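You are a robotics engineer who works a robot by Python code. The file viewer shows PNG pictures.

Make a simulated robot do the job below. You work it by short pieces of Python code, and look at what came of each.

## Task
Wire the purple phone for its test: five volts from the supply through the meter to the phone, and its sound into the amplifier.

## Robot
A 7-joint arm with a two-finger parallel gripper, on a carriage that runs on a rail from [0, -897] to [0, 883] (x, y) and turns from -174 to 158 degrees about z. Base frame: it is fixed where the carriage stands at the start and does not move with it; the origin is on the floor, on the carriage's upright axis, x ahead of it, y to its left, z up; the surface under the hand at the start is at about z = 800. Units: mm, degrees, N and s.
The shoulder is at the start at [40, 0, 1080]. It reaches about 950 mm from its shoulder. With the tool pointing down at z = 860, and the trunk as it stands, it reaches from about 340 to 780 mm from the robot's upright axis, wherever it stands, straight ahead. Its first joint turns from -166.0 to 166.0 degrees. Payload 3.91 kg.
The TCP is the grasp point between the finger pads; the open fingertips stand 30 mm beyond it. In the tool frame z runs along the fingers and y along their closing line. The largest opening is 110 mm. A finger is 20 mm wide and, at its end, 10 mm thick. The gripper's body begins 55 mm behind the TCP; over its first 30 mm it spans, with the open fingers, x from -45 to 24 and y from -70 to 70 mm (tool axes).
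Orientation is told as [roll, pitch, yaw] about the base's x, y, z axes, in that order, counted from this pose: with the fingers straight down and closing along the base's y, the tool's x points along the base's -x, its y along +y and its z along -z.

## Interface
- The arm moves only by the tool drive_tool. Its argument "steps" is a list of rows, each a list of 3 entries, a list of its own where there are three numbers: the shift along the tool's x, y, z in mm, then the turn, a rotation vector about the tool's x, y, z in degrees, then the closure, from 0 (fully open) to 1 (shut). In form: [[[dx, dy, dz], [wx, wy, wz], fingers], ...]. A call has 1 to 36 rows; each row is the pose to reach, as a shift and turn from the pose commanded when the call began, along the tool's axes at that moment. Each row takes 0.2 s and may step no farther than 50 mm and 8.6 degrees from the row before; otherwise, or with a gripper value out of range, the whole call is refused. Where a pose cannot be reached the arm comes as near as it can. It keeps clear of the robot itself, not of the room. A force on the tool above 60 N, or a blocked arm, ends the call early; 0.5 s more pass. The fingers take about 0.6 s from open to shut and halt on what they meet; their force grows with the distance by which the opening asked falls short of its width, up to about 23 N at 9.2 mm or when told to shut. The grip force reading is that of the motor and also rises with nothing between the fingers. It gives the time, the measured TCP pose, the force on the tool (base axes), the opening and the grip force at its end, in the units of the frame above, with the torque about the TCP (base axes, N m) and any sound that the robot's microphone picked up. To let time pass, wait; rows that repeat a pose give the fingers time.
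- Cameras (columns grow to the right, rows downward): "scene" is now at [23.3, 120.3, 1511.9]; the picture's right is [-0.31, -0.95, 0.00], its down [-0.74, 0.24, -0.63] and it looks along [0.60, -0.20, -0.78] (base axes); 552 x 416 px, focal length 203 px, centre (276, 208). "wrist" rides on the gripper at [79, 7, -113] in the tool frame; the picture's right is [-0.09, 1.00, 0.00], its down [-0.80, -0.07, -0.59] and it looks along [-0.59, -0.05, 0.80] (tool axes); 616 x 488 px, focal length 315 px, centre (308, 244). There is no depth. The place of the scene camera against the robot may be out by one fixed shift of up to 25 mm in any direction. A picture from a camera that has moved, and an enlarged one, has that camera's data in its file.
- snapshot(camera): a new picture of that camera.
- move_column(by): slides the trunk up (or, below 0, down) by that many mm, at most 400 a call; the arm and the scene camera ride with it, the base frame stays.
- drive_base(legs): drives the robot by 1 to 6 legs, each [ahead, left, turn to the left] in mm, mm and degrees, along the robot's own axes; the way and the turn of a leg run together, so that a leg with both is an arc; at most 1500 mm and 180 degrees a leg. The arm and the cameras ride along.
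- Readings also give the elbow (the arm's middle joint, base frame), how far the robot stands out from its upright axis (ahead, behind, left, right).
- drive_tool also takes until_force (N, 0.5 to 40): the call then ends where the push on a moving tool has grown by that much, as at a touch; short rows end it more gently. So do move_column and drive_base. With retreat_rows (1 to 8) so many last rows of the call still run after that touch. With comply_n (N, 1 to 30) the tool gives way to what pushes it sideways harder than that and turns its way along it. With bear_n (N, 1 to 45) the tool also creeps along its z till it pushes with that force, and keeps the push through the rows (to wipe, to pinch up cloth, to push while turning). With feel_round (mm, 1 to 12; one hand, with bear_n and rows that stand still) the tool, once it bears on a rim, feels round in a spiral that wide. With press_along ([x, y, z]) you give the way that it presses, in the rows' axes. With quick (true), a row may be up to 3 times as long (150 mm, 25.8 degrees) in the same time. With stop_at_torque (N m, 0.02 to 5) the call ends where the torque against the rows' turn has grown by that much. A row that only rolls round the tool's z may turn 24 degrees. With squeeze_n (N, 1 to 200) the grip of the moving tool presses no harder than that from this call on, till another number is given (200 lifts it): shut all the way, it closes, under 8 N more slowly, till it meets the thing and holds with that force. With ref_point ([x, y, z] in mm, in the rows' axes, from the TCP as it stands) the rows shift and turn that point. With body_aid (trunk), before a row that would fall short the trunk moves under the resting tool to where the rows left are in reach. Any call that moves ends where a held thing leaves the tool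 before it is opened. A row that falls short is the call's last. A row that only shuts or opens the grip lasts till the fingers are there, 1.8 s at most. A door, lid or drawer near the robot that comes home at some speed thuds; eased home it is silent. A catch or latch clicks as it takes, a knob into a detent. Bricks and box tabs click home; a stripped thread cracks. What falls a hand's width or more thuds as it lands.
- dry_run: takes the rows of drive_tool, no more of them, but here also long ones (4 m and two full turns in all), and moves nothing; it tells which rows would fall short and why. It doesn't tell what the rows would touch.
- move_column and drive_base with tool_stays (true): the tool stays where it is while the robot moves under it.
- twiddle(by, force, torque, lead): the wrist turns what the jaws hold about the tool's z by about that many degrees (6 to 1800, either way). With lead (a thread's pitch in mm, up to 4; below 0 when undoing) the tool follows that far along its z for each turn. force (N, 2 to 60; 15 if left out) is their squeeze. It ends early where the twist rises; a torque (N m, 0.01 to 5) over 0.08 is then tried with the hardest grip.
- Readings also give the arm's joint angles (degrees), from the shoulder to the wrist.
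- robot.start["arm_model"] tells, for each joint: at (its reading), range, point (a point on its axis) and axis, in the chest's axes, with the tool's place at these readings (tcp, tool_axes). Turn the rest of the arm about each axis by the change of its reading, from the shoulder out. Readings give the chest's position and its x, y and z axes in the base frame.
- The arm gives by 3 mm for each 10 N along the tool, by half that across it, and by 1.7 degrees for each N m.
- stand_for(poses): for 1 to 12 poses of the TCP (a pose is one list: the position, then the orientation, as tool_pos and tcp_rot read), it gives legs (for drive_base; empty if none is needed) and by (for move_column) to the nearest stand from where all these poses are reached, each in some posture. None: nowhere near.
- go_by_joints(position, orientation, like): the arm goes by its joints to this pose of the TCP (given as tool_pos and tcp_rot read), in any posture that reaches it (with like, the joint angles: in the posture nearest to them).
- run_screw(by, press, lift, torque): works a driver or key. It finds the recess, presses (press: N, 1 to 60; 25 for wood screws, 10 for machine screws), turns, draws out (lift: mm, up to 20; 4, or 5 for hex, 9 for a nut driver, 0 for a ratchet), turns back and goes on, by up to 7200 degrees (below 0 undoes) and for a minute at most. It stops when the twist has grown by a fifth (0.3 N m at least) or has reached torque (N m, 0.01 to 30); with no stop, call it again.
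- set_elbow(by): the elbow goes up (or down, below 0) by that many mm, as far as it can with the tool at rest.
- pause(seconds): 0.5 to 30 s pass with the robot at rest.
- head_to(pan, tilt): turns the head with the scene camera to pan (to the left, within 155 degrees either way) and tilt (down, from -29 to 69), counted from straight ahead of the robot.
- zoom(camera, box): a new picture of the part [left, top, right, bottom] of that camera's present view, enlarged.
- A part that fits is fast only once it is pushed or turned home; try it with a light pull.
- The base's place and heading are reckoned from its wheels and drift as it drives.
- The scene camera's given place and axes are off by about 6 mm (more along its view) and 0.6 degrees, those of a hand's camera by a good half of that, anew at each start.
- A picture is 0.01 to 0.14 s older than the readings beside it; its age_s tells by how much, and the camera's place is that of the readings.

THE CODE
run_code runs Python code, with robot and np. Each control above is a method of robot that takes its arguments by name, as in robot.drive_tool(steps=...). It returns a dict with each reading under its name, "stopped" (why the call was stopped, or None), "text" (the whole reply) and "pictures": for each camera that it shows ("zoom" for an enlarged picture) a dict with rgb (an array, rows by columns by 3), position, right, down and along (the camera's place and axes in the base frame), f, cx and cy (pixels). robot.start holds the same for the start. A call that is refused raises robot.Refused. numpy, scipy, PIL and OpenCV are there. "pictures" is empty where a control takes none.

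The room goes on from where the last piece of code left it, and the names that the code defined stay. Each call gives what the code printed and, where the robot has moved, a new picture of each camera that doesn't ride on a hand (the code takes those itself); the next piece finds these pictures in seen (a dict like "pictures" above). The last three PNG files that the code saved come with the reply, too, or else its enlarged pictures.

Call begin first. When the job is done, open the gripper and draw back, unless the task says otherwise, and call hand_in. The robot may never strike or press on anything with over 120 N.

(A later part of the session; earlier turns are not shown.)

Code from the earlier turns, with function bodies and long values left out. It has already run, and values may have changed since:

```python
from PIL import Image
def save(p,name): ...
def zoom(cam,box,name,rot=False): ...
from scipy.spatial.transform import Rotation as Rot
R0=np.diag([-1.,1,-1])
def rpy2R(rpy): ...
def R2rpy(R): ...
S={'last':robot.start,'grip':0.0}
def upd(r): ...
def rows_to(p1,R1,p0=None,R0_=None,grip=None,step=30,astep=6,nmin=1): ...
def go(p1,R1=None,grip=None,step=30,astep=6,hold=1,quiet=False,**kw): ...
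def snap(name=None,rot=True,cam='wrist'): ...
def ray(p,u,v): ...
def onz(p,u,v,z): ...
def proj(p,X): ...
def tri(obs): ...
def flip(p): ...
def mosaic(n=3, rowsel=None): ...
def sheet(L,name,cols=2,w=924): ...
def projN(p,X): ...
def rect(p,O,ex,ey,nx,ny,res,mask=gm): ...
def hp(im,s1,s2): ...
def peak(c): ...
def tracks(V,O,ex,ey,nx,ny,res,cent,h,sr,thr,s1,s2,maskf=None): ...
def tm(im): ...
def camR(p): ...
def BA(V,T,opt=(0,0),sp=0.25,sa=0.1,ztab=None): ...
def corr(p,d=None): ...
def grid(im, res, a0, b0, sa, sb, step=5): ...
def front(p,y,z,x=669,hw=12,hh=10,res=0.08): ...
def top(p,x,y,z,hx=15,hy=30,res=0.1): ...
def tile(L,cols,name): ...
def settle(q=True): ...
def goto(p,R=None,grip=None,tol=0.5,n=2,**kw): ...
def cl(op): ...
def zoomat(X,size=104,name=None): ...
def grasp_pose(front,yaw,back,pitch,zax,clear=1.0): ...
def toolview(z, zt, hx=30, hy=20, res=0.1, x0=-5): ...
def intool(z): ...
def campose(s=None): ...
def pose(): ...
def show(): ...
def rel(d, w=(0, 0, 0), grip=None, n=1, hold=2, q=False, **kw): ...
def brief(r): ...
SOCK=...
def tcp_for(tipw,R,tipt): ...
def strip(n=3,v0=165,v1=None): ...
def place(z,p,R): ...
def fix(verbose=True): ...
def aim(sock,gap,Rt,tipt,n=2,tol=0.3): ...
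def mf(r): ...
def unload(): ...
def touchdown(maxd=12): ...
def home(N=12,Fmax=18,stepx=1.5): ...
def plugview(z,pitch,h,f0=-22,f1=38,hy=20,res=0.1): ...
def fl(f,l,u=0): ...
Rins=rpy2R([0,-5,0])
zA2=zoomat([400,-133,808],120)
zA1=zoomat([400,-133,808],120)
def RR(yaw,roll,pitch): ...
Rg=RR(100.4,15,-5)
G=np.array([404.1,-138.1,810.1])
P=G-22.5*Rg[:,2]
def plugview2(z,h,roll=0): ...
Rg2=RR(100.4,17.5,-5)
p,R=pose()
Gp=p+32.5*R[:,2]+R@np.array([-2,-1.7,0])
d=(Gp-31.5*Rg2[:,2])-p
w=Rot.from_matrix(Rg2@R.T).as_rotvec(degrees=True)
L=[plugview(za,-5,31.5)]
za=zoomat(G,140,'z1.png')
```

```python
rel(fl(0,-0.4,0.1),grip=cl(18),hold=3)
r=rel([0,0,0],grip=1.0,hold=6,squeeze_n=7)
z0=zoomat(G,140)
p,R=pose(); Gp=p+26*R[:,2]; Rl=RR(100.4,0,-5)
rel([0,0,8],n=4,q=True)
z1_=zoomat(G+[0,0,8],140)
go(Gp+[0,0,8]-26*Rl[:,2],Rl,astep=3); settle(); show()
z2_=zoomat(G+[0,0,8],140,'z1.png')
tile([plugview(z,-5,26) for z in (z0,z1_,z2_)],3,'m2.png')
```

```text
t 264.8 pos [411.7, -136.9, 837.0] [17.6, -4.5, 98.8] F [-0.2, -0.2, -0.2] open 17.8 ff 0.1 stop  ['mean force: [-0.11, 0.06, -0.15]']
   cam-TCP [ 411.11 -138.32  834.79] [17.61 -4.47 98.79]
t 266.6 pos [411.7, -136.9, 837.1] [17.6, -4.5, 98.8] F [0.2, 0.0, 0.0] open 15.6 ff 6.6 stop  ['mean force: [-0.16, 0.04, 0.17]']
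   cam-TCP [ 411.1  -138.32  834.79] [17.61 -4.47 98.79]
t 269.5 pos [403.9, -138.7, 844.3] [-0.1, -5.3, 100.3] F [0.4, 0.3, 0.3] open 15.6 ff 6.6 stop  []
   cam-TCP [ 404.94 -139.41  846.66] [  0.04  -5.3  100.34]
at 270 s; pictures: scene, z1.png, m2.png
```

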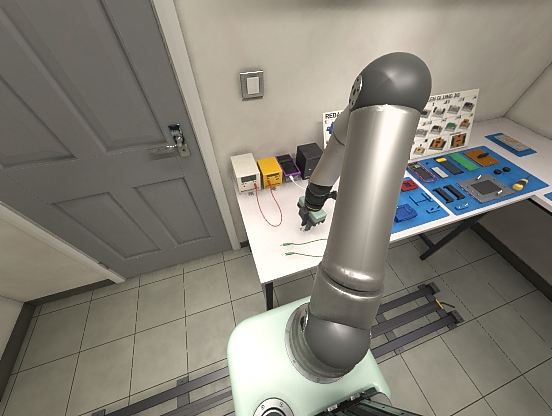

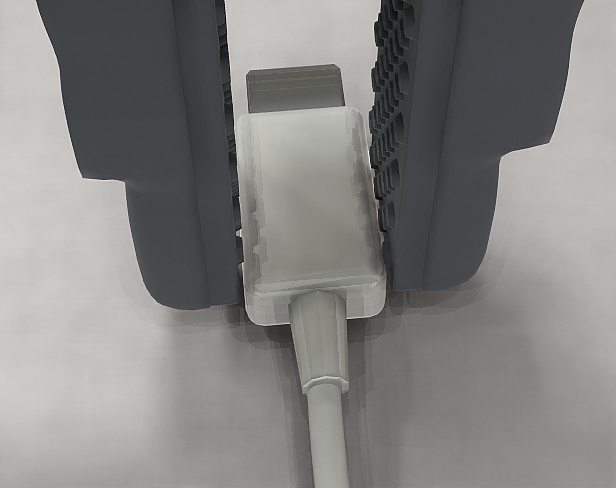

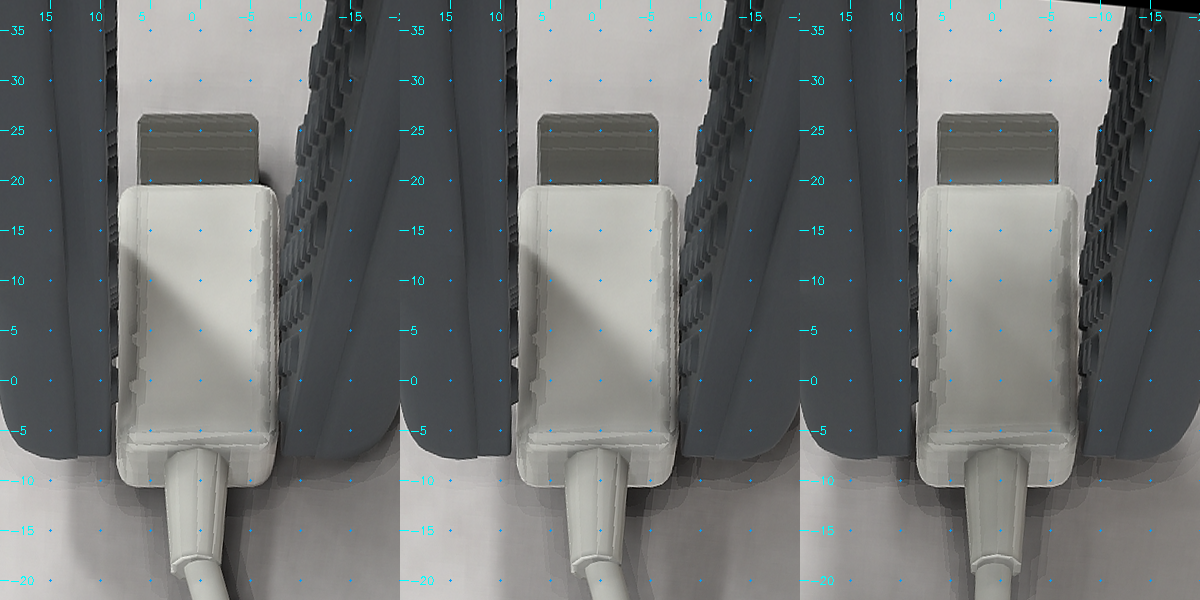

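```python
r=rel([0,0,-16],n=16,hold=2,until_force=2.0)
L=[plugview(zoomat(G,140),-5,26)]
for i in range(8):
    r=rel([0,0,-1.2],n=2,hold=3,q=True); brief(r); show()
    if mf(r)[2]>18: break
L.append(plugview(zoomat(G,140,'z1.png'),-5,23)); tile(L,2,'m2.png')
```

```text
t 273.0 pos [404.8, -138.1, 834.4] [0.1, -5.3, 100.4] F [-0.1, -0.4, 0.6] open 15.6 ff 6.1 stop stopped in row 12: the force on the tool changed by as much as was asked; the commanded po []
   cam-TCP [ 404.18 -139.1   834.11] [  0.06  -5.21 100.38]
t 274.0 pos [404.8, -138.1, 834.3] [0.1, -5.3, 100.4] F [0.5, 0.5, 6.0] open 15.6 ff 6.7 stop  ['mean force: [-0.76, 0.17, 5.4]']
   cam-TCP [ 404.18 -139.1   834.01] [  0.05  -5.21 100.39]
t 275.1 pos [404.8, -138.1, 834.3] [0.1, -5.3, 100.4] F [-0.1, 0.2, 5.2] open 15.6 ff 6.8 stop  ['mean force: [-0.44, 0.34, 5.7]']
   cam-TCP [ 404.18 -139.09  834.01] [  0.05  -5.21 100.39]
t 276.2 pos [404.9, -138.3, 833.9] [0.0, -5.4, 100.5] F [-0.2, -0.3, 7.2] open 15.7 ff 6.8 stop  ['mean force: [-0.55, 0.47, 8.19]']
   cam-TCP [ 404.78 -139.48  835.  ] [  0.07  -5.39 100.47]
t 277.3 pos [403.8, -139.0, 832.9] [-0.1, -5.4, 100.6] F [0.4, 1.8, 6.5] open 15.6 ff 6.5 stop  ['mean force: [0.23, 1.66, 7.04]']
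   cam-TCP [ 403.61 -139.49  832.59] [  0.03  -5.32 100.45]
t 278.4 pos [403.9, -139.0, 832.6] [0.0, -5.4, 100.5] F [-0.4, 0.0, 7.3] open 15.7 ff 7.4 stop  ['mean force: [-0.42, 0.43, 8.04]']
   cam-TCP [ 403.67 -139.49  832.41] [  0.07  -5.27 100.43]
t 279.5 pos [403.9, -140.3, 830.3] [-0.1, -5.4, 100.5] F [-0.1, 0.3, 8.0] open 15.7 ff 7.1 stop  ['mean force: [-0.29, 0.54, 7.96]']
   cam-TCP [ 404.84 -139.57  831.42] [  0.09  -5.28 100.29]
t 280.6 pos [403.8, -140.3, 830.3] [0.1, -5.3, 100.3] F [0.7, -0.2, 11.0] open 15.6 ff 6.0 stop  ['mean force: [1.14, -0.15, 10.93]']
   cam-TCP [ 404.82 -139.58  831.31] [ -0.    -5.2  100.31]
t 281.7 pos [403.8, -140.3, 830.3] [0.1, -5.3, 100.3] F [-1.0, 1.6, 17.2] open 15.6 ff 6.5 stop  ['mean force: [-1.11, 1.06, 16.62]']
   cam-TCP [ 404.82 -139.6   831.3 ] [  0.05  -5.2  100.3 ]
at 282 s; pictures: scene, z1.png, m2.png
```

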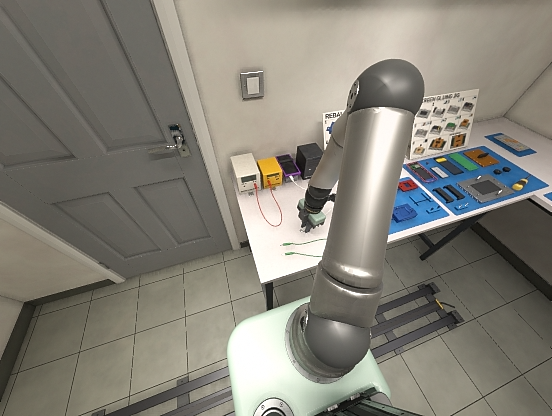

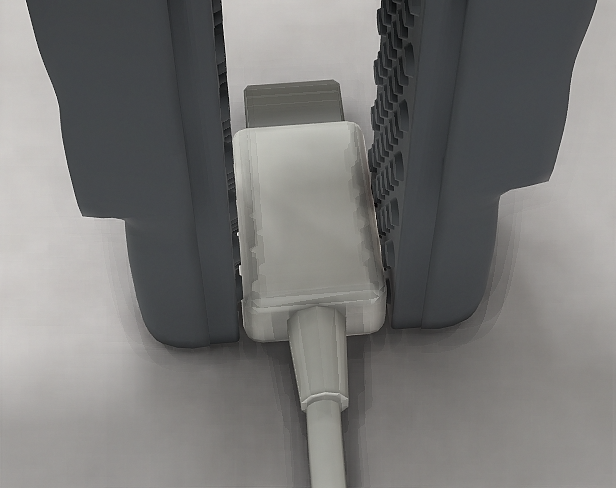

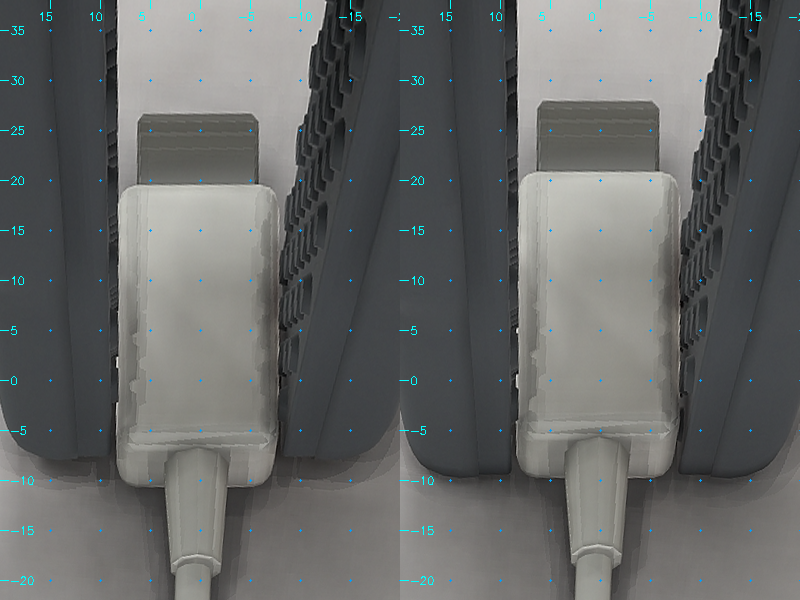

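```python
rel([0,0,4],n=2,hold=2)
rel([0,0,0],grip=1.0,hold=5,squeeze_n=200)
rel([0,0,25],n=4,q=True)
zc=zoomat(pose()[0]+fl(8,0,-23),140)
tipt=Rins.T@np.array([27.1,0.25,-22.6])
go([440,-135,885],[0,-5,70],step=10,astep=4)
Pp=tcp_for(SOCK['A']-[25,0,0],Rins,tipt); print(Pp)
go(Pp+[-40,-8,10],Rins,step=10,astep=5)
go(Pp,Rins,step=10); settle(False)
save(flip(snap()),'w.png')
zd=zoomat(pose()[0]+fl(8,0,-23),140)
tile([plugview(z,-5,22.6) for z in (zc,zd)],2,'m2.png')
```

```text
t 282.6 pos [403.7, -140.3, 830.3] [0.1, -5.3, 100.3] F [2.0, -0.1, 4.5] open 15.6 ff 6.2 stop  ['mean force: [1.61, 0.18, 4.21]']
   cam-TCP [ 404.75 -139.57  831.41] [ -0.01  -5.2  100.29]
t 283.9 pos [403.7, -140.3, 830.3] [0.0, -5.3, 100.3] F [0.0, -0.8, 5.9] open 15.0 ff 23.0 stop  ['mean force: [0.41, 0.06, 5.05]']
   cam-TCP [ 404.67 -139.58  831.4 ] [ -0.03  -5.19 100.31]
t 287.3 pos [441.9, -134.0, 886.5] [0.0, -4.9, 70.4] F [-0.2, -0.7, 0.3] open 15.0 ff 22.9 stop  []
[ 616.75 -107.35  876.45]
t 290.8 pos [578.4, -116.7, 885.0] [0.5, -4.8, -0.3] F [-0.7, -0.2, -1.0] open 15.0 ff 22.4 stop  []
t 292.1 pos [617.2, -106.5, 875.1] [-0.2, -5.0, -0.1] F [0.8, -0.4, -0.1] open 15.0 ff 23.0 stop  []
t 292.6 pos [616.7, -106.7, 875.0] [-0.2, -5.1, -0.1] F [-0.3, -0.5, 0.6] open 15.0 ff 22.6 stop  ['mean force: [-0.25, -0.21, 0.02]']
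at 293 s; pictures: scene, w.png, m2.png
```

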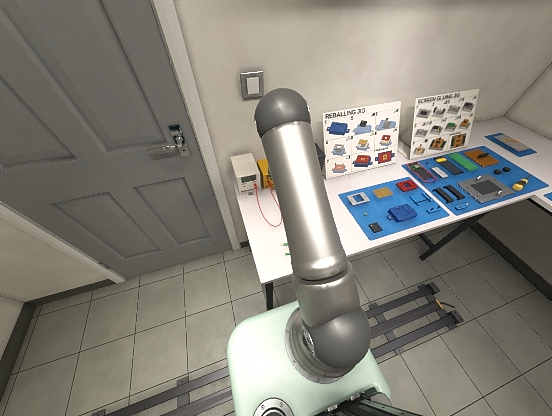

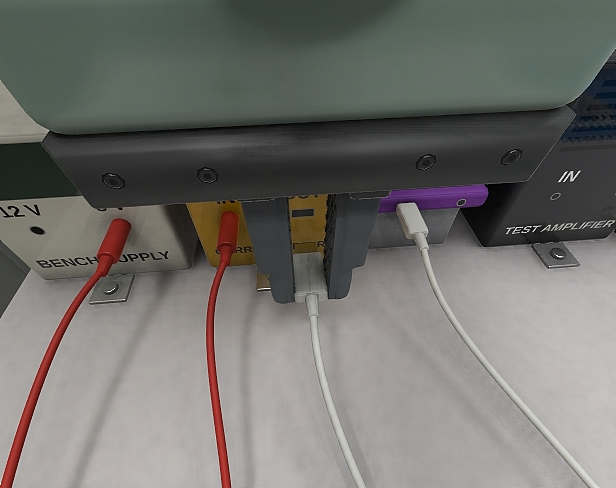

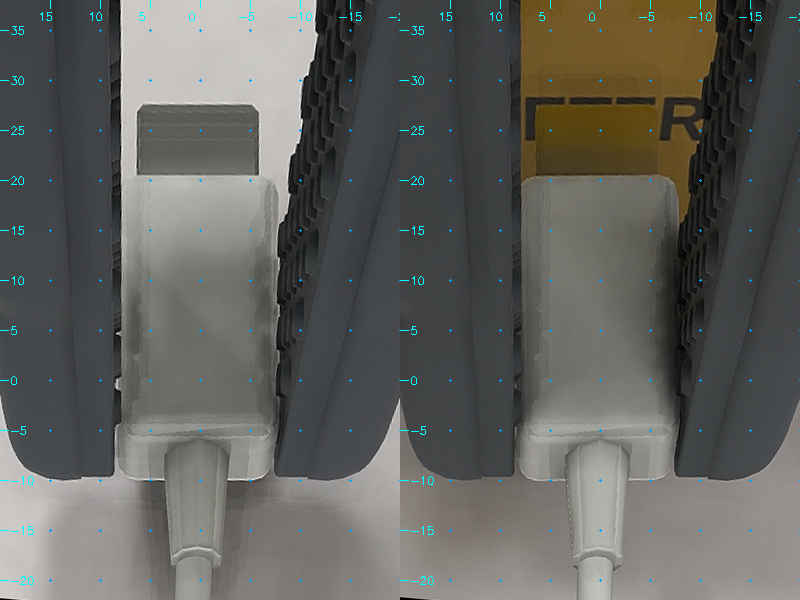

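```python
tipt=Rins.T@np.array([26.9,0.3,-22.6])
p,R,s=aim(SOCK['A'],5,Rins,tipt,n=1)
e=p+R@tipt-SOCK['A']
rel([-2-e[0],-e[1],-e[2]],n=2,hold=3,q=True)
p,R,s=fix(); e=p+R@tipt-SOCK['A']; print('tip',e)
zd=zoomat(SOCK['A']-[10,0,0],104,'z1.png')
r=rel([8,-e[1]*0.5,-e[2]*0.5],n=10,hold=2,until_force=4)
p,R,s=fix(); print('tip',p+R@tipt-SOCK['A'])
zd=zoomat(SOCK['A']-[10,0,0],104,'z2.png')
```

```text
FIX n 14 rms 0.1 p [ 616.21 -106.82  876.43] rpy [-0.18 -5.08 -0.18] d [ 0.16 -1.05 -0.08 -0.02 -0.01 -0.  ] sd [0.06 0.11 0.08]
   tip err [20.71 -0.41 -0.02] rot [0.18 0.08 0.19]
   FIX n 15 rms 0.11 p [ 637.29 -107.27  875.43] rpy [-0.13 -5.01  0.31] d [-0.24 -0.79 -0.11  0.01  0.01 -0.09] sd [0.06 0.07 0.05]
   tip err [-0.34 -0.22  1.01] rot [ 0.13  0.01 -0.3 ]
   FIX n 16 rms 0.15 p [ 639.12 -107.95  876.31] rpy [-0.14 -5.02  0.3 ] d [ 0.35  0.26 -0.08  0.03  0.02 -0.05] sd [0.06 0.06 0.05]
tip [-2.82 -0.47 -0.13]
t 297.6 pos [645.8, -107.5, 876.0] [0.0, -4.8, 0.4] F [0.5, 0.3, 0.1] open 15.0 ff 22.9 stop stopped in row 9: the force on the tool changed by as much as was asked; the commanded pos []
   cam-TCP [ 646.87 -107.17  876.76] [-0.11 -4.77  0.29]
   FIX n 11 rms 0.11 p [ 644.85 -108.    876.56] rpy [-0.11 -4.76  0.29] d [-2.02 -0.83 -0.2  -0.    0.02  0.  ] sd [0.07 0.08 0.05]
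tip [ 2.8  -0.51 -0.  ]
at 298 s; pictures: scene, z1.png, z2.png
```

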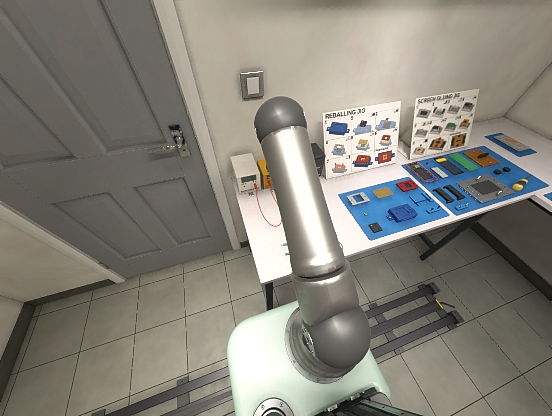

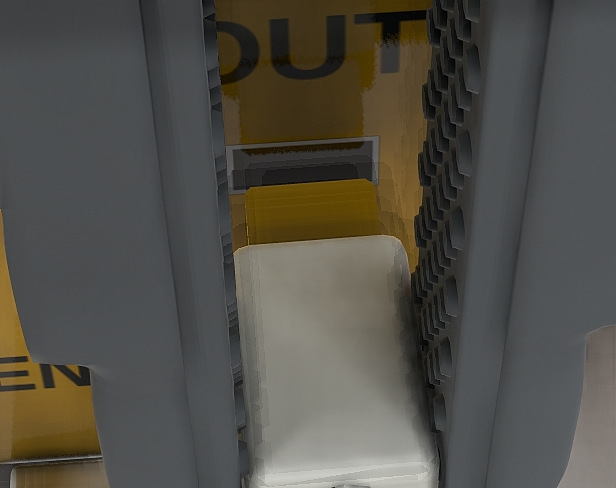

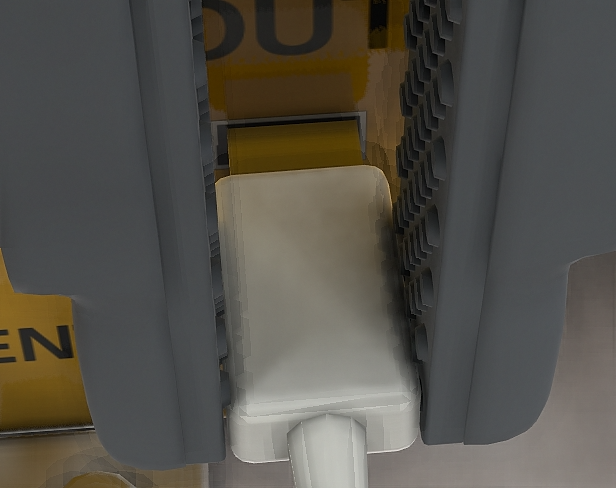

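```python
rel([0,0.4,0],hold=2,q=True)
print(home(N=11,Fmax=16))
p,R,s=fix(); print('tip',p+R@tipt-SOCK['A'])
zd=zoomat(SOCK['A']-[12,0,0],104,'z1.png')
tile([plugview(z,-5,22.6) for z in (zc,zd)],2,'m2.png')
```

```text
t 299.4 pos [645.9, -107.4, 876.0] [0.0, -4.7, 0.4] F [-3.5, -0.5, 1.3] open 15.0 ff 23.0 stop  ['mean force: [-2.3, -0.57, 0.37]']
t 300.5 pos [646.3, -107.3, 876.2] [-0.3, -4.3, 0.2] F [-5.0, -2.2, -1.6] open 15.0 ff 22.8 stop  ['mean force: [-4.76, -1.71, -1.57]']
t 301.6 pos [647.4, -107.0, 877.1] [-0.2, -4.3, 0.3] F [-7.2, 0.0, 0.7] open 15.0 ff 23.3 stop  ['mean force: [-7.34, -0.56, 1.0]']
t 302.7 pos [647.7, -106.4, 876.7] [0.1, -4.7, 0.3] F [-9.7, 0.3, 1.8] open 15.0 ff 22.5 stop  ['mean force: [-8.83, 0.45, 0.85]']
t 303.8 pos [648.1, -106.8, 877.4] [0.1, -4.6, 0.3] F [-11.3, 1.2, 1.5] open 15.0 ff 23.3 stop  ['mean force: [-11.16, 0.65, 1.69]']
t 304.9 pos [650.9, -107.2, 877.1] [0.1, -4.7, 0.4] F [-9.9, 1.4, 1.8] open 15.0 ff 23.6 stop  ['mean force: [-9.47, 0.8, 0.83]', 'heard: snap']
t 306.0 pos [653.2, -106.1, 876.9] [0.1, -4.6, 0.4] F [-10.1, 0.5, -0.9] open 15.0 ff 23.8 stop  ['mean force: [-9.74, 0.85, -0.43]']
t 307.1 pos [653.4, -106.0, 877.0] [0.0, -4.5, 0.2] F [-12.3, -0.6, 0.3] open 15.0 ff 23.1 stop  ['mean force: [-12.26, -0.57, 0.24]']
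t 308.2 pos [653.6, -106.1, 877.1] [0.0, -4.1, 0.3] F [-17.5, 0.2, 2.3] open 15.0 ff 22.9 stop  ['mean force: [-17.34, 0.49, 1.26]']
True
   FIX n 11 rms 0.14 p [ 651.87 -107.82  876.76] rpy [ 0.14 -4.09  0.19] d [-0.88 -1.14  0.01  0.03  0.04 -0.02] sd [0.08 0.06 0.05]
tip [ 9.56 -0.27 -0.11]
at 308 s; pictures: scene, z1.png, m2.png
```

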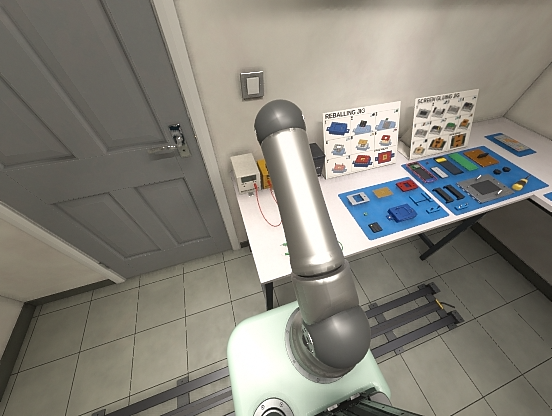

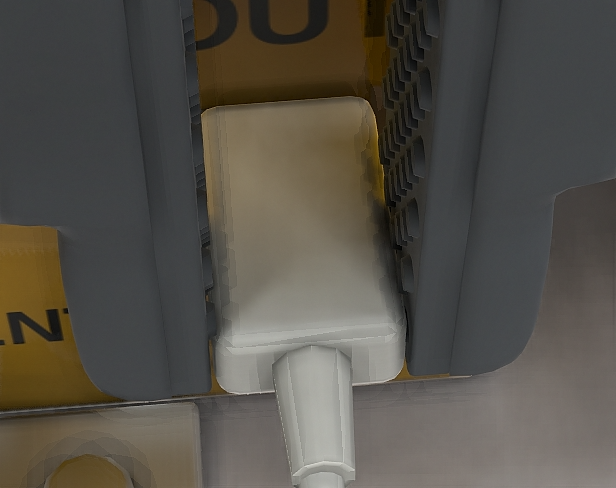

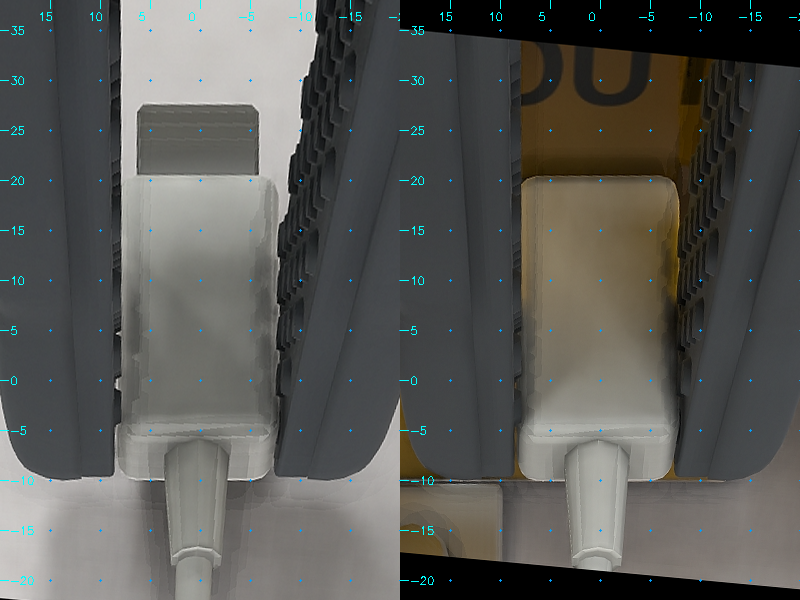

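```python
unload()
rel([0,0,0],grip=cl(25),hold=3,q=True)
rel([-8,0,50],n=5,q=True)
go([430,-130,1030],[0,8,0],grip=cl(110)); settle()
vb=corr(mosaic(2)); save(flip(vb),'w2.png')
Image.fromarray(grid(rect(vb,[680,80,806],[0,-1,0],[-1,0,0],1000,860,0.5,None),0.5,80,680,-1,-1,20)).save('m2.png')
```

```text
t 309.3 pos [653.2, -106.1, 876.8] [0.1, -4.8, 0.3] F [-4.8, 1.2, -2.4] open 15.0 ff 23.3 stop  ['mean force: [-4.13, 0.95, -2.29]']
t 310.4 pos [653.1, -106.0, 876.8] [0.0, -5.1, 0.2] F [-3.0, 0.0, -1.3] open 15.0 ff 22.9 stop  ['mean force: [-2.61, -0.01, -2.81]']
t 311.5 pos [653.0, -106.1, 876.6] [0.1, -5.4, 0.3] F [0.4, 1.8, -0.5] open 15.0 ff 23.0 stop  ['mean force: [0.63, 1.86, -0.64]']
t 312.6 pos [653.0, -106.0, 876.6] [0.0, -5.4, 0.3] F [-1.2, 0.8, 0.2] open 15.0 ff 23.0 stop  ['mean force: [-0.24, 0.52, 0.06]']
t 317.5 pos [428.6, -130.5, 1028.6] [-0.4, 7.8, 0.2] F [0.1, 0.1, 1.0] open 109.6 ff 0.0 stop  []
at 318 s; pictures: scene, w2.png, m2.png
```

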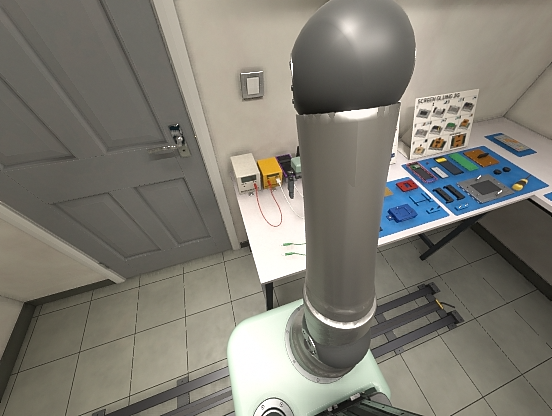

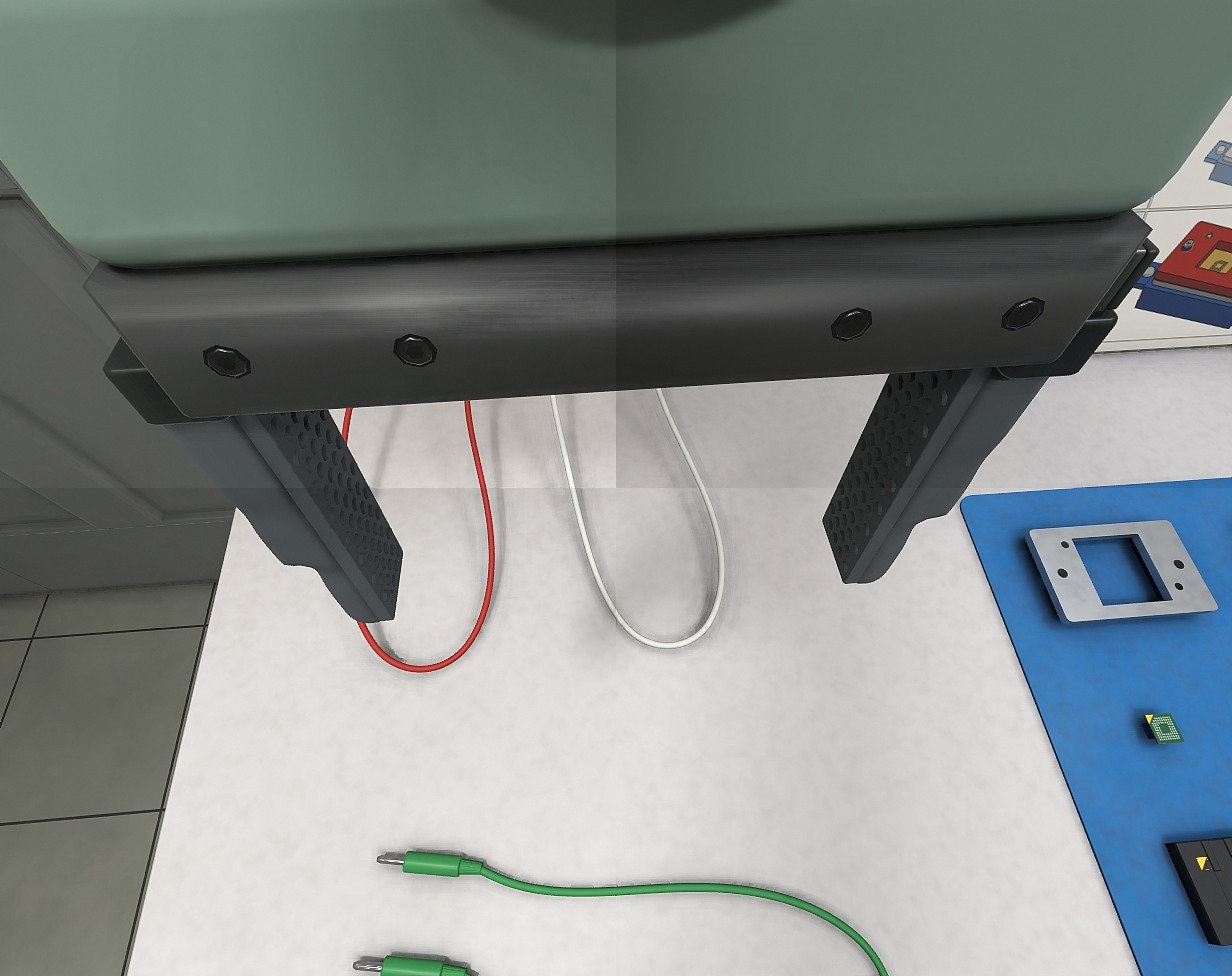

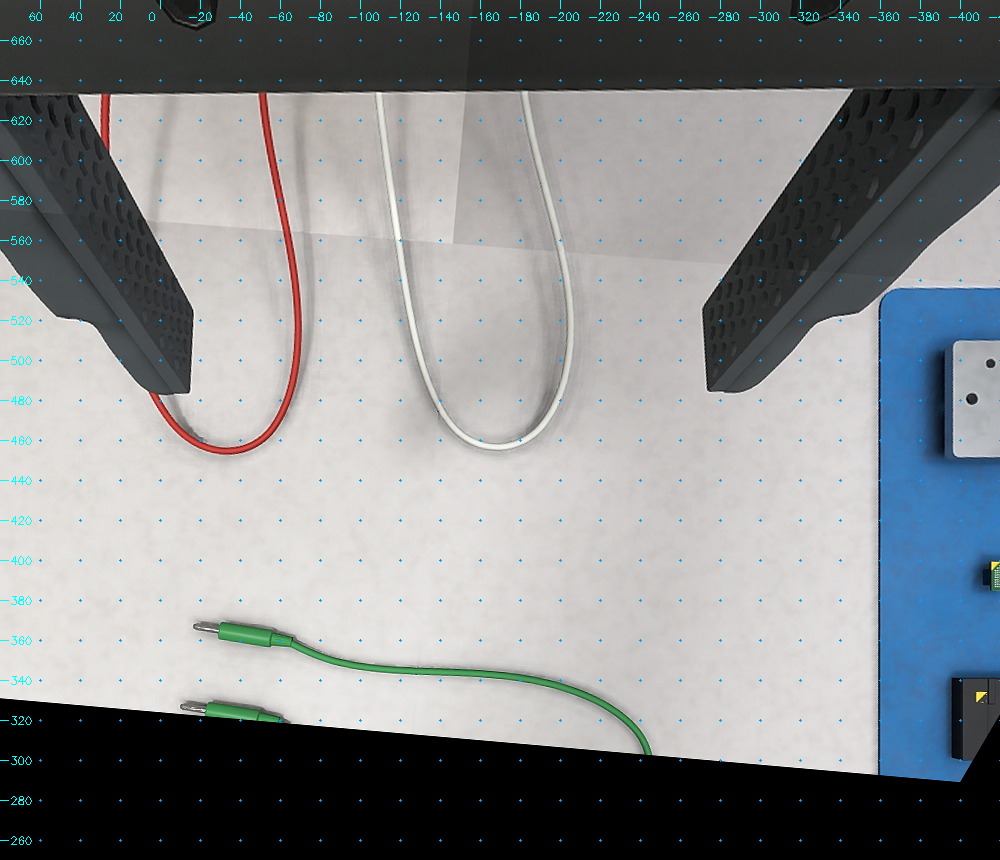

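```python
def dry(wps):
    p0,Rc=pose(); rows=[]
    for p1,r1 in wps:
        R1=rpy2R(r1); rows.append([(Rc.T@(np.array(p1)-p0)).tolist(),Rot.from_matrix(Rc.T@R1).as_rotvec(degrees=True).tolist(),S['grip']])
    print(robot.dry_run(steps=rows)['text'])
dry([([360,-52,865],[0,-15,81]),([360,-52,832],[0,-15,81]),([400,-100,890],[0,-15,60]),([600,-269,880],[0,-15,0]),([650,-269,878],[0,-15,0])])
go([360.5,-52,865],[0,-15,81],grip=cl(26)); settle(); show()
za=zoomat([362,-40,808],140,'z1.png')
tile([top(za,362,-42,808.3)],1,'m.png'); print(S['last']['joint angles'])
```

```text
every row is in reach
t 321.3 pos [361.6, -47.7, 866.3] [-0.1, -15.3, 81.0] F [0.5, -0.3, 0.7] open 25.9 ff 0.0 stop  []
   cam-TCP [360.24 -48.   866.24] [ -0.05 -15.21  80.78]
[26.8, 26.8, 9.6, 139.3, 33.8, 19.7, -131.5]
at 322 s; pictures: scene, z1.png, m.png
```

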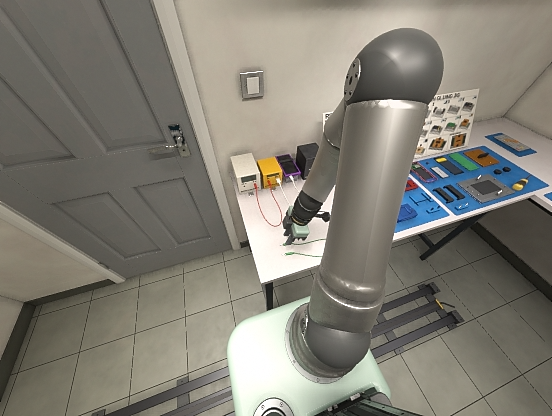

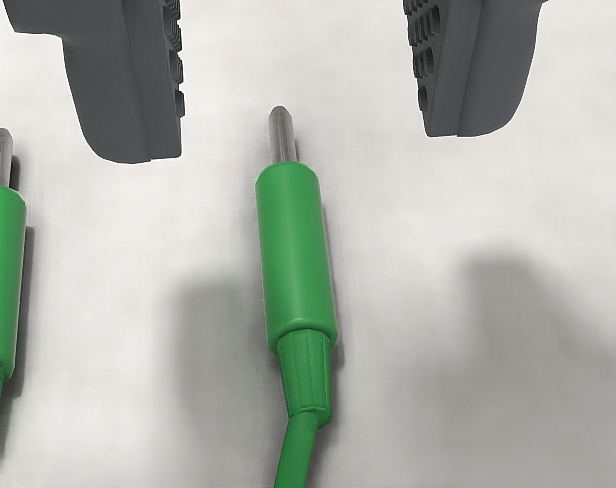

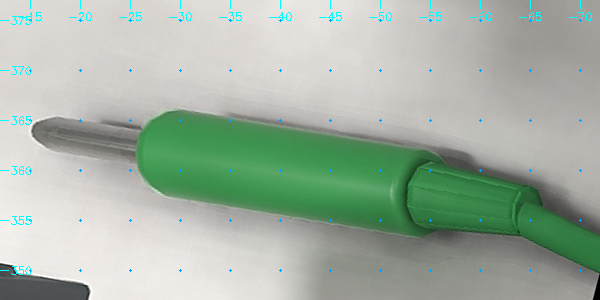

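```python
go([358.4,-51.3,839],[0,-15,81],step=8); show()
r=touchdown(11)
za=zoomat([362,-40,808],140,'z1.png')
tile([plugview(za,-15,23.3,f0=-18,f1=42)],1,'m2.png')
```

```text
t 323.0 pos [359.9, -50.9, 839.1] [0.0, -15.3, 81.3] F [-0.3, 0.7, -0.1] open 25.9 ff 0.0 stop  []
   cam-TCP [359.2  -50.48 840.33] [  0.07 -15.32  81.29]
t 326.1 pos [359.9, -51.0, 832.0] [0.0, -15.3, 81.3] F [0.1, -0.3, 0.0] open 25.9 ff 0.0 stop stopped in row 13: the force on the tool changed by as much as was asked; the commanded po []
   cam-TCP [358.02 -50.58 830.44] [ -0.05 -15.16  81.28]
at 326 s; pictures: scene, z1.png, m2.png
```

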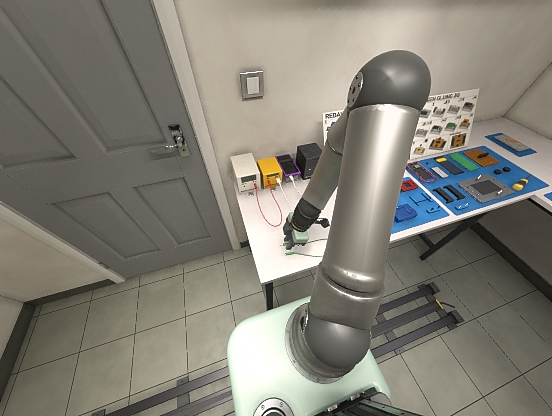

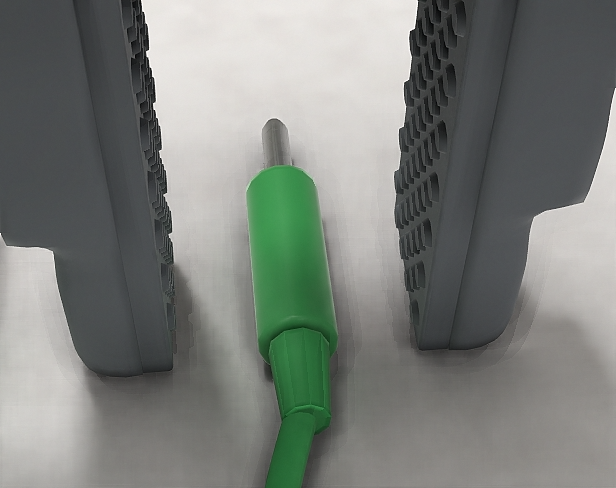

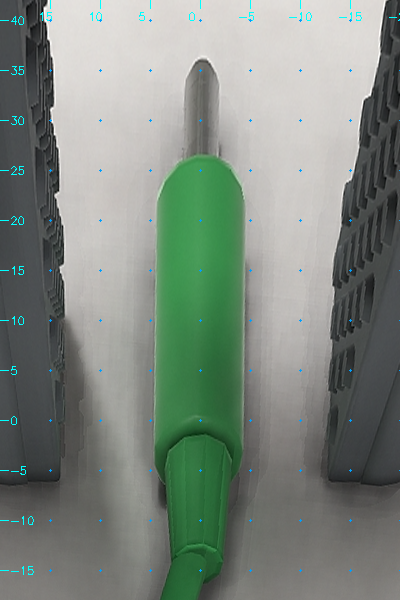

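```python
rel([0,0,0.6],q=True)
rel([0,0,0],grip=cl(12),hold=1,q=True)
z0=zoomat([362,-40,808],140)
r=rel([0,0,0],grip=1.0,hold=3)
zb=zoomat([362,-40,808],140)
rel([0,0,25],n=4)
zc=zoomat(pose()[0]+fl(12,0,-23),140,'z1.png')
tile([plugview(z,-15,23.2,f0=-18,f1=42) for z in (z0,zb,zc)],3,'m2.png')
```

```text
t 329.0 pos [358.7, -50.8, 832.7] [0.0, -15.3, 81.3] F [-0.2, -0.9, -0.3] open 7.5 ff 22.7 stop  ['mean force: [-0.06, -0.1, 0.03]']
   cam-TCP [358.78 -49.64 832.41] [ -0.02 -15.3   81.29]
t 330.3 pos [358.6, -49.9, 855.4] [0.0, -15.3, 81.3] F [-0.6, 0.2, -0.4] open 7.5 ff 23.1 stop  ['mean force: [-0.15, 0.04, 0.27]']
   cam-TCP [359.37 -51.12 856.69] [ -0.02 -15.19  81.29]
at 330 s; pictures: scene, z1.png, m2.png
```

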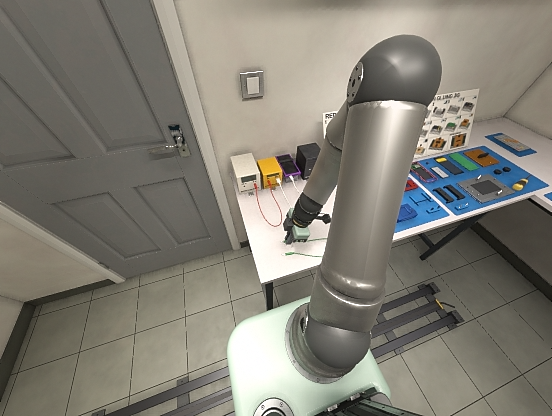

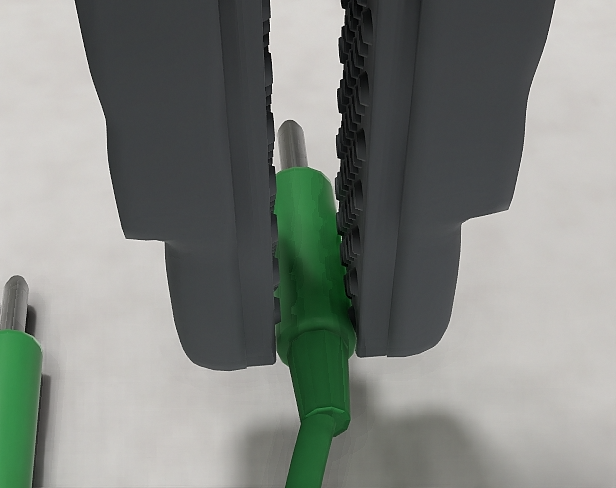

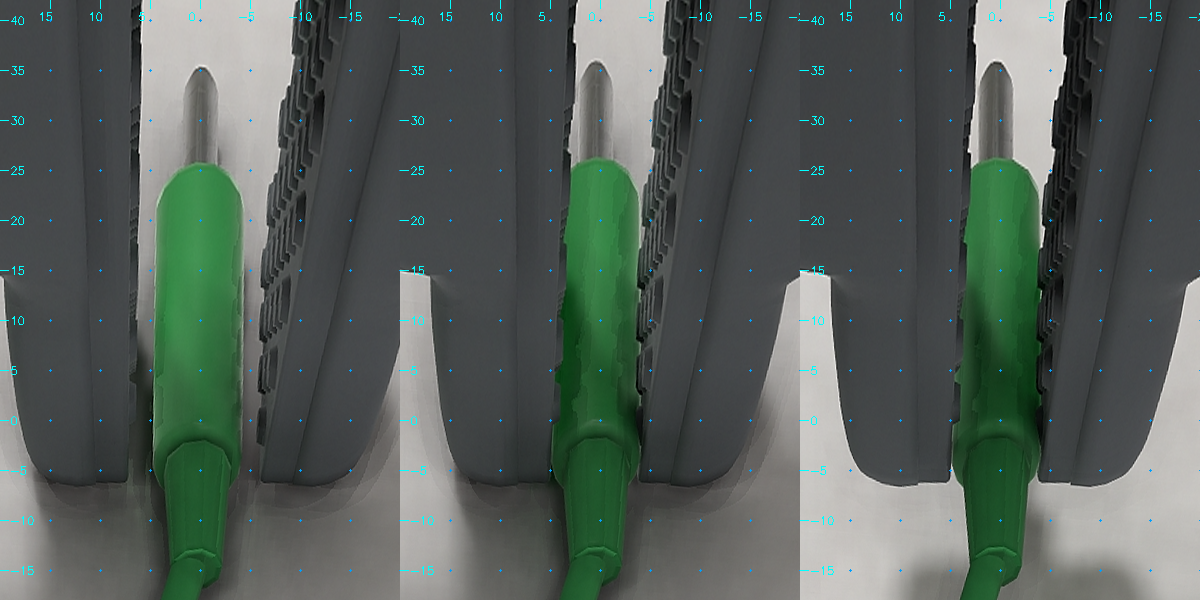

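```python
Rins=rpy2R([0,-15,0]); tipt=Rins.T@np.array([35.3,0.35,-23.3])
go([400,-100,930],[0,-15,55],step=12,astep=4)
go([480,-210,950],[0,-15,15],step=12,astep=4)
Pp=tcp_for(SOCK['jA']-[25,0,0],Rins,tipt); print(Pp)
go(Pp+[-35,0,35],Rins,step=10,astep=5)
go(Pp,Rins,step=8); settle(False)
save(flip(snap()),'w.png')
zd=zoomat(pose()[0]+fl(12,0,-23),140)
tile([plugview(z,-15,23.2,f0=-18,f1=42) for z in (zc,zd)],2,'m2.png'); print(S['last']['joint angles'])
```

```text
t 332.7 pos [399.7, -100.1, 931.2] [0.0, -14.9, 54.7] F [-0.5, 0.2, -0.6] open 7.5 ff 23.1 stop  []
t 335.7 pos [481.3, -207.9, 950.3] [-0.1, -15.1, 15.2] F [0.0, 0.3, 0.1] open 7.6 ff 23.3 stop  []
[ 608.2  -269.25  877.15]
t 338.4 pos [570.9, -269.0, 911.9] [0.3, -15.1, -0.1] F [0.1, 0.0, -0.8] open 7.5 ff 23.1 stop  []
t 340.5 pos [608.8, -266.8, 879.1] [-0.3, -14.9, -0.1] F [-0.1, 0.4, 0.2] open 7.5 ff 22.3 stop  []
t 341.0 pos [608.5, -267.3, 879.1] [-0.4, -14.9, -0.1] F [-0.2, 0.2, -1.1] open 7.5 ff 23.0 stop  ['mean force: [-0.39, -0.21, 0.16]']
[15.3, 48.7, -17.8, 89.0, 35.6, 34.8, -53.6]
at 341 s; pictures: scene, w.png, m2.png
```

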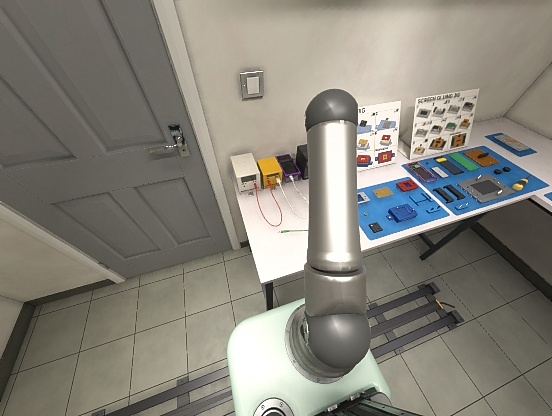

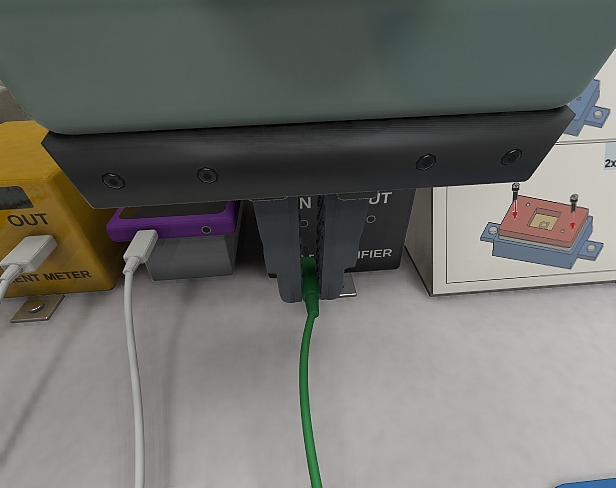

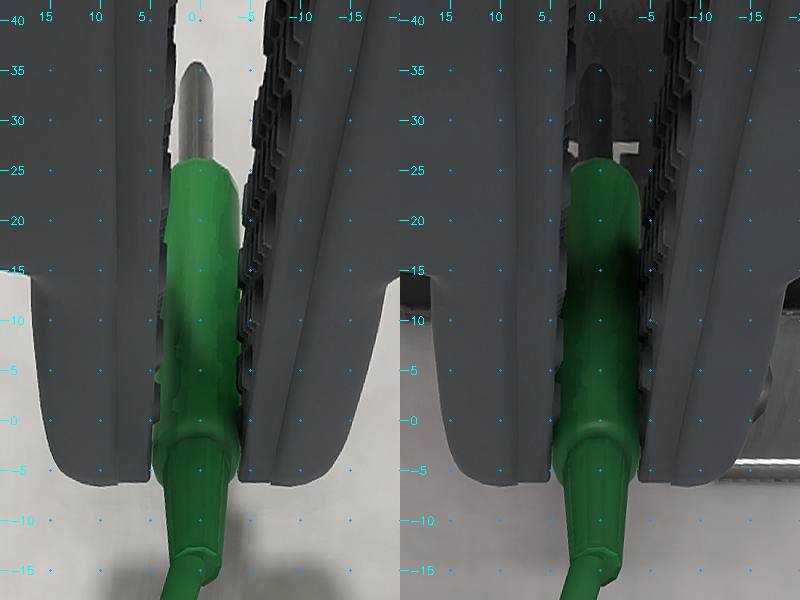

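```python
p,R,s=aim(SOCK['jA'],5,Rins,tipt,n=1)
e=p+R@tipt-SOCK['jA']
rel([-2-e[0],-e[1],-e[2]],n=2,hold=3,q=True)
p,R,s=fix(); e=p+R@tipt-SOCK['jA']; print('tip',e)
zd=zoomat(SOCK['jA']-[10,0,0],104,'z1.png')
tile([plugview(zd,-15,23.2,f0=-8,f1=52)],1,'m2.png')
```

```text
FIX n 9 rms 0.17 p [ 608.52 -268.24  878.21] rpy [ -0.27 -14.76   0.01] d [-0.11  0.36 -0.59  0.07  0.03 -0.06] sd [0.15 0.12 0.13]
   tip err [19.77 -0.87 -0.91] rot [ 0.26 -0.24  0.06]
   FIX n 7 rms 0.15 p [ 629.16 -270.49  876.35] rpy [  0.26 -14.93  -0.14] d [-0.44 -0.63  0.62  0.05  0.02 -0.15] sd [0.15 0.12 0.12]
   tip err [-0.93  1.18  0.84] rot [-0.26 -0.07  0.08]
   FIX n 7 rms 0.13 p [ 631.38 -268.9   877.57] rpy [  0.26 -14.9   -0.15] d [-0.87 -0.8  -0.52 -0.02  0.03 -0.02] sd [0.14 0.1  0.11]
tip [-1.86  0.4   0.37]
at 344 s; pictures: scene, z1.png, m2.png
```

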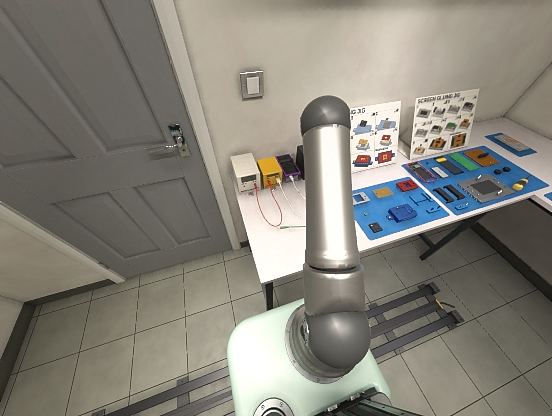

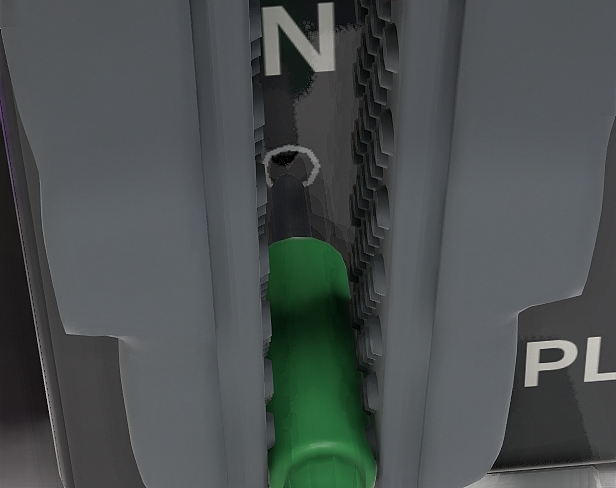

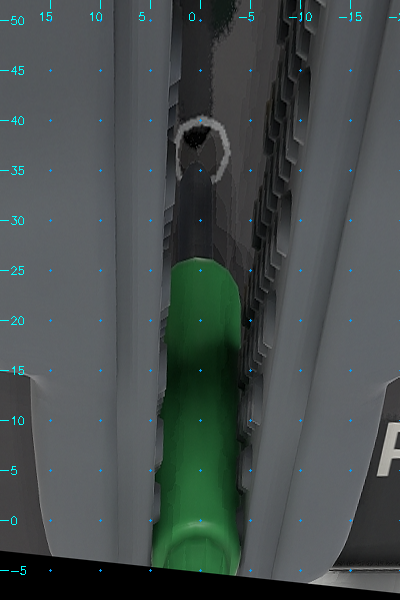

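```python
r=rel([4,-0.5,-0.4],n=5,hold=2,until_force=4)
p,R,s=fix(); print('tip',p+R@tipt-SOCK['jA'])
if not r['stopped']:
    r=rel([8,0,0],n=10,hold=2,until_force=4)
    p,R,s=fix(); print('tip',p+R@tipt-SOCK['jA'])
zd=zoomat(SOCK['jA']-[10,0,0],104,'z2.png')
```

```text
t 345.9 pos [635.1, -268.7, 877.4] [0.4, -14.9, -0.1] F [-0.6, 0.6, 0.3] open 7.5 ff 23.1 stop  ['mean force: [-0.42, -0.13, -0.36]']
   cam-TCP [ 635.71 -270.34  877.57] [  0.26 -14.97  -0.14]
   FIX n 6 rms 0.16 p [ 634.49 -269.86  877.56] rpy [  0.26 -14.93  -0.15] d [-1.22  0.48 -0.01 -0.    0.04 -0.01] sd [0.19 0.16 0.14]
tip [ 1.27 -0.56  0.37]
t 347.8 pos [637.9, -268.9, 878.1] [0.4, -15.0, -0.1] F [-0.7, 0.7, -0.5] open 7.5 ff 22.6 stop stopped in row 7: the force on the tool changed by as much as was asked; the commanded pos []
   cam-TCP [ 637.67 -269.41  878.01] [  0.3  -14.94  -0.11]
   FIX n 7 rms 0.14 p [ 637.82 -269.48  877.59] rpy [  0.27 -14.91  -0.12] d [ 0.15 -0.07 -0.42 -0.03  0.03 -0.02] sd [0.13 0.1  0.11]
tip [ 4.59 -0.15  0.38]
at 348 s; pictures: scene, z2.png
```

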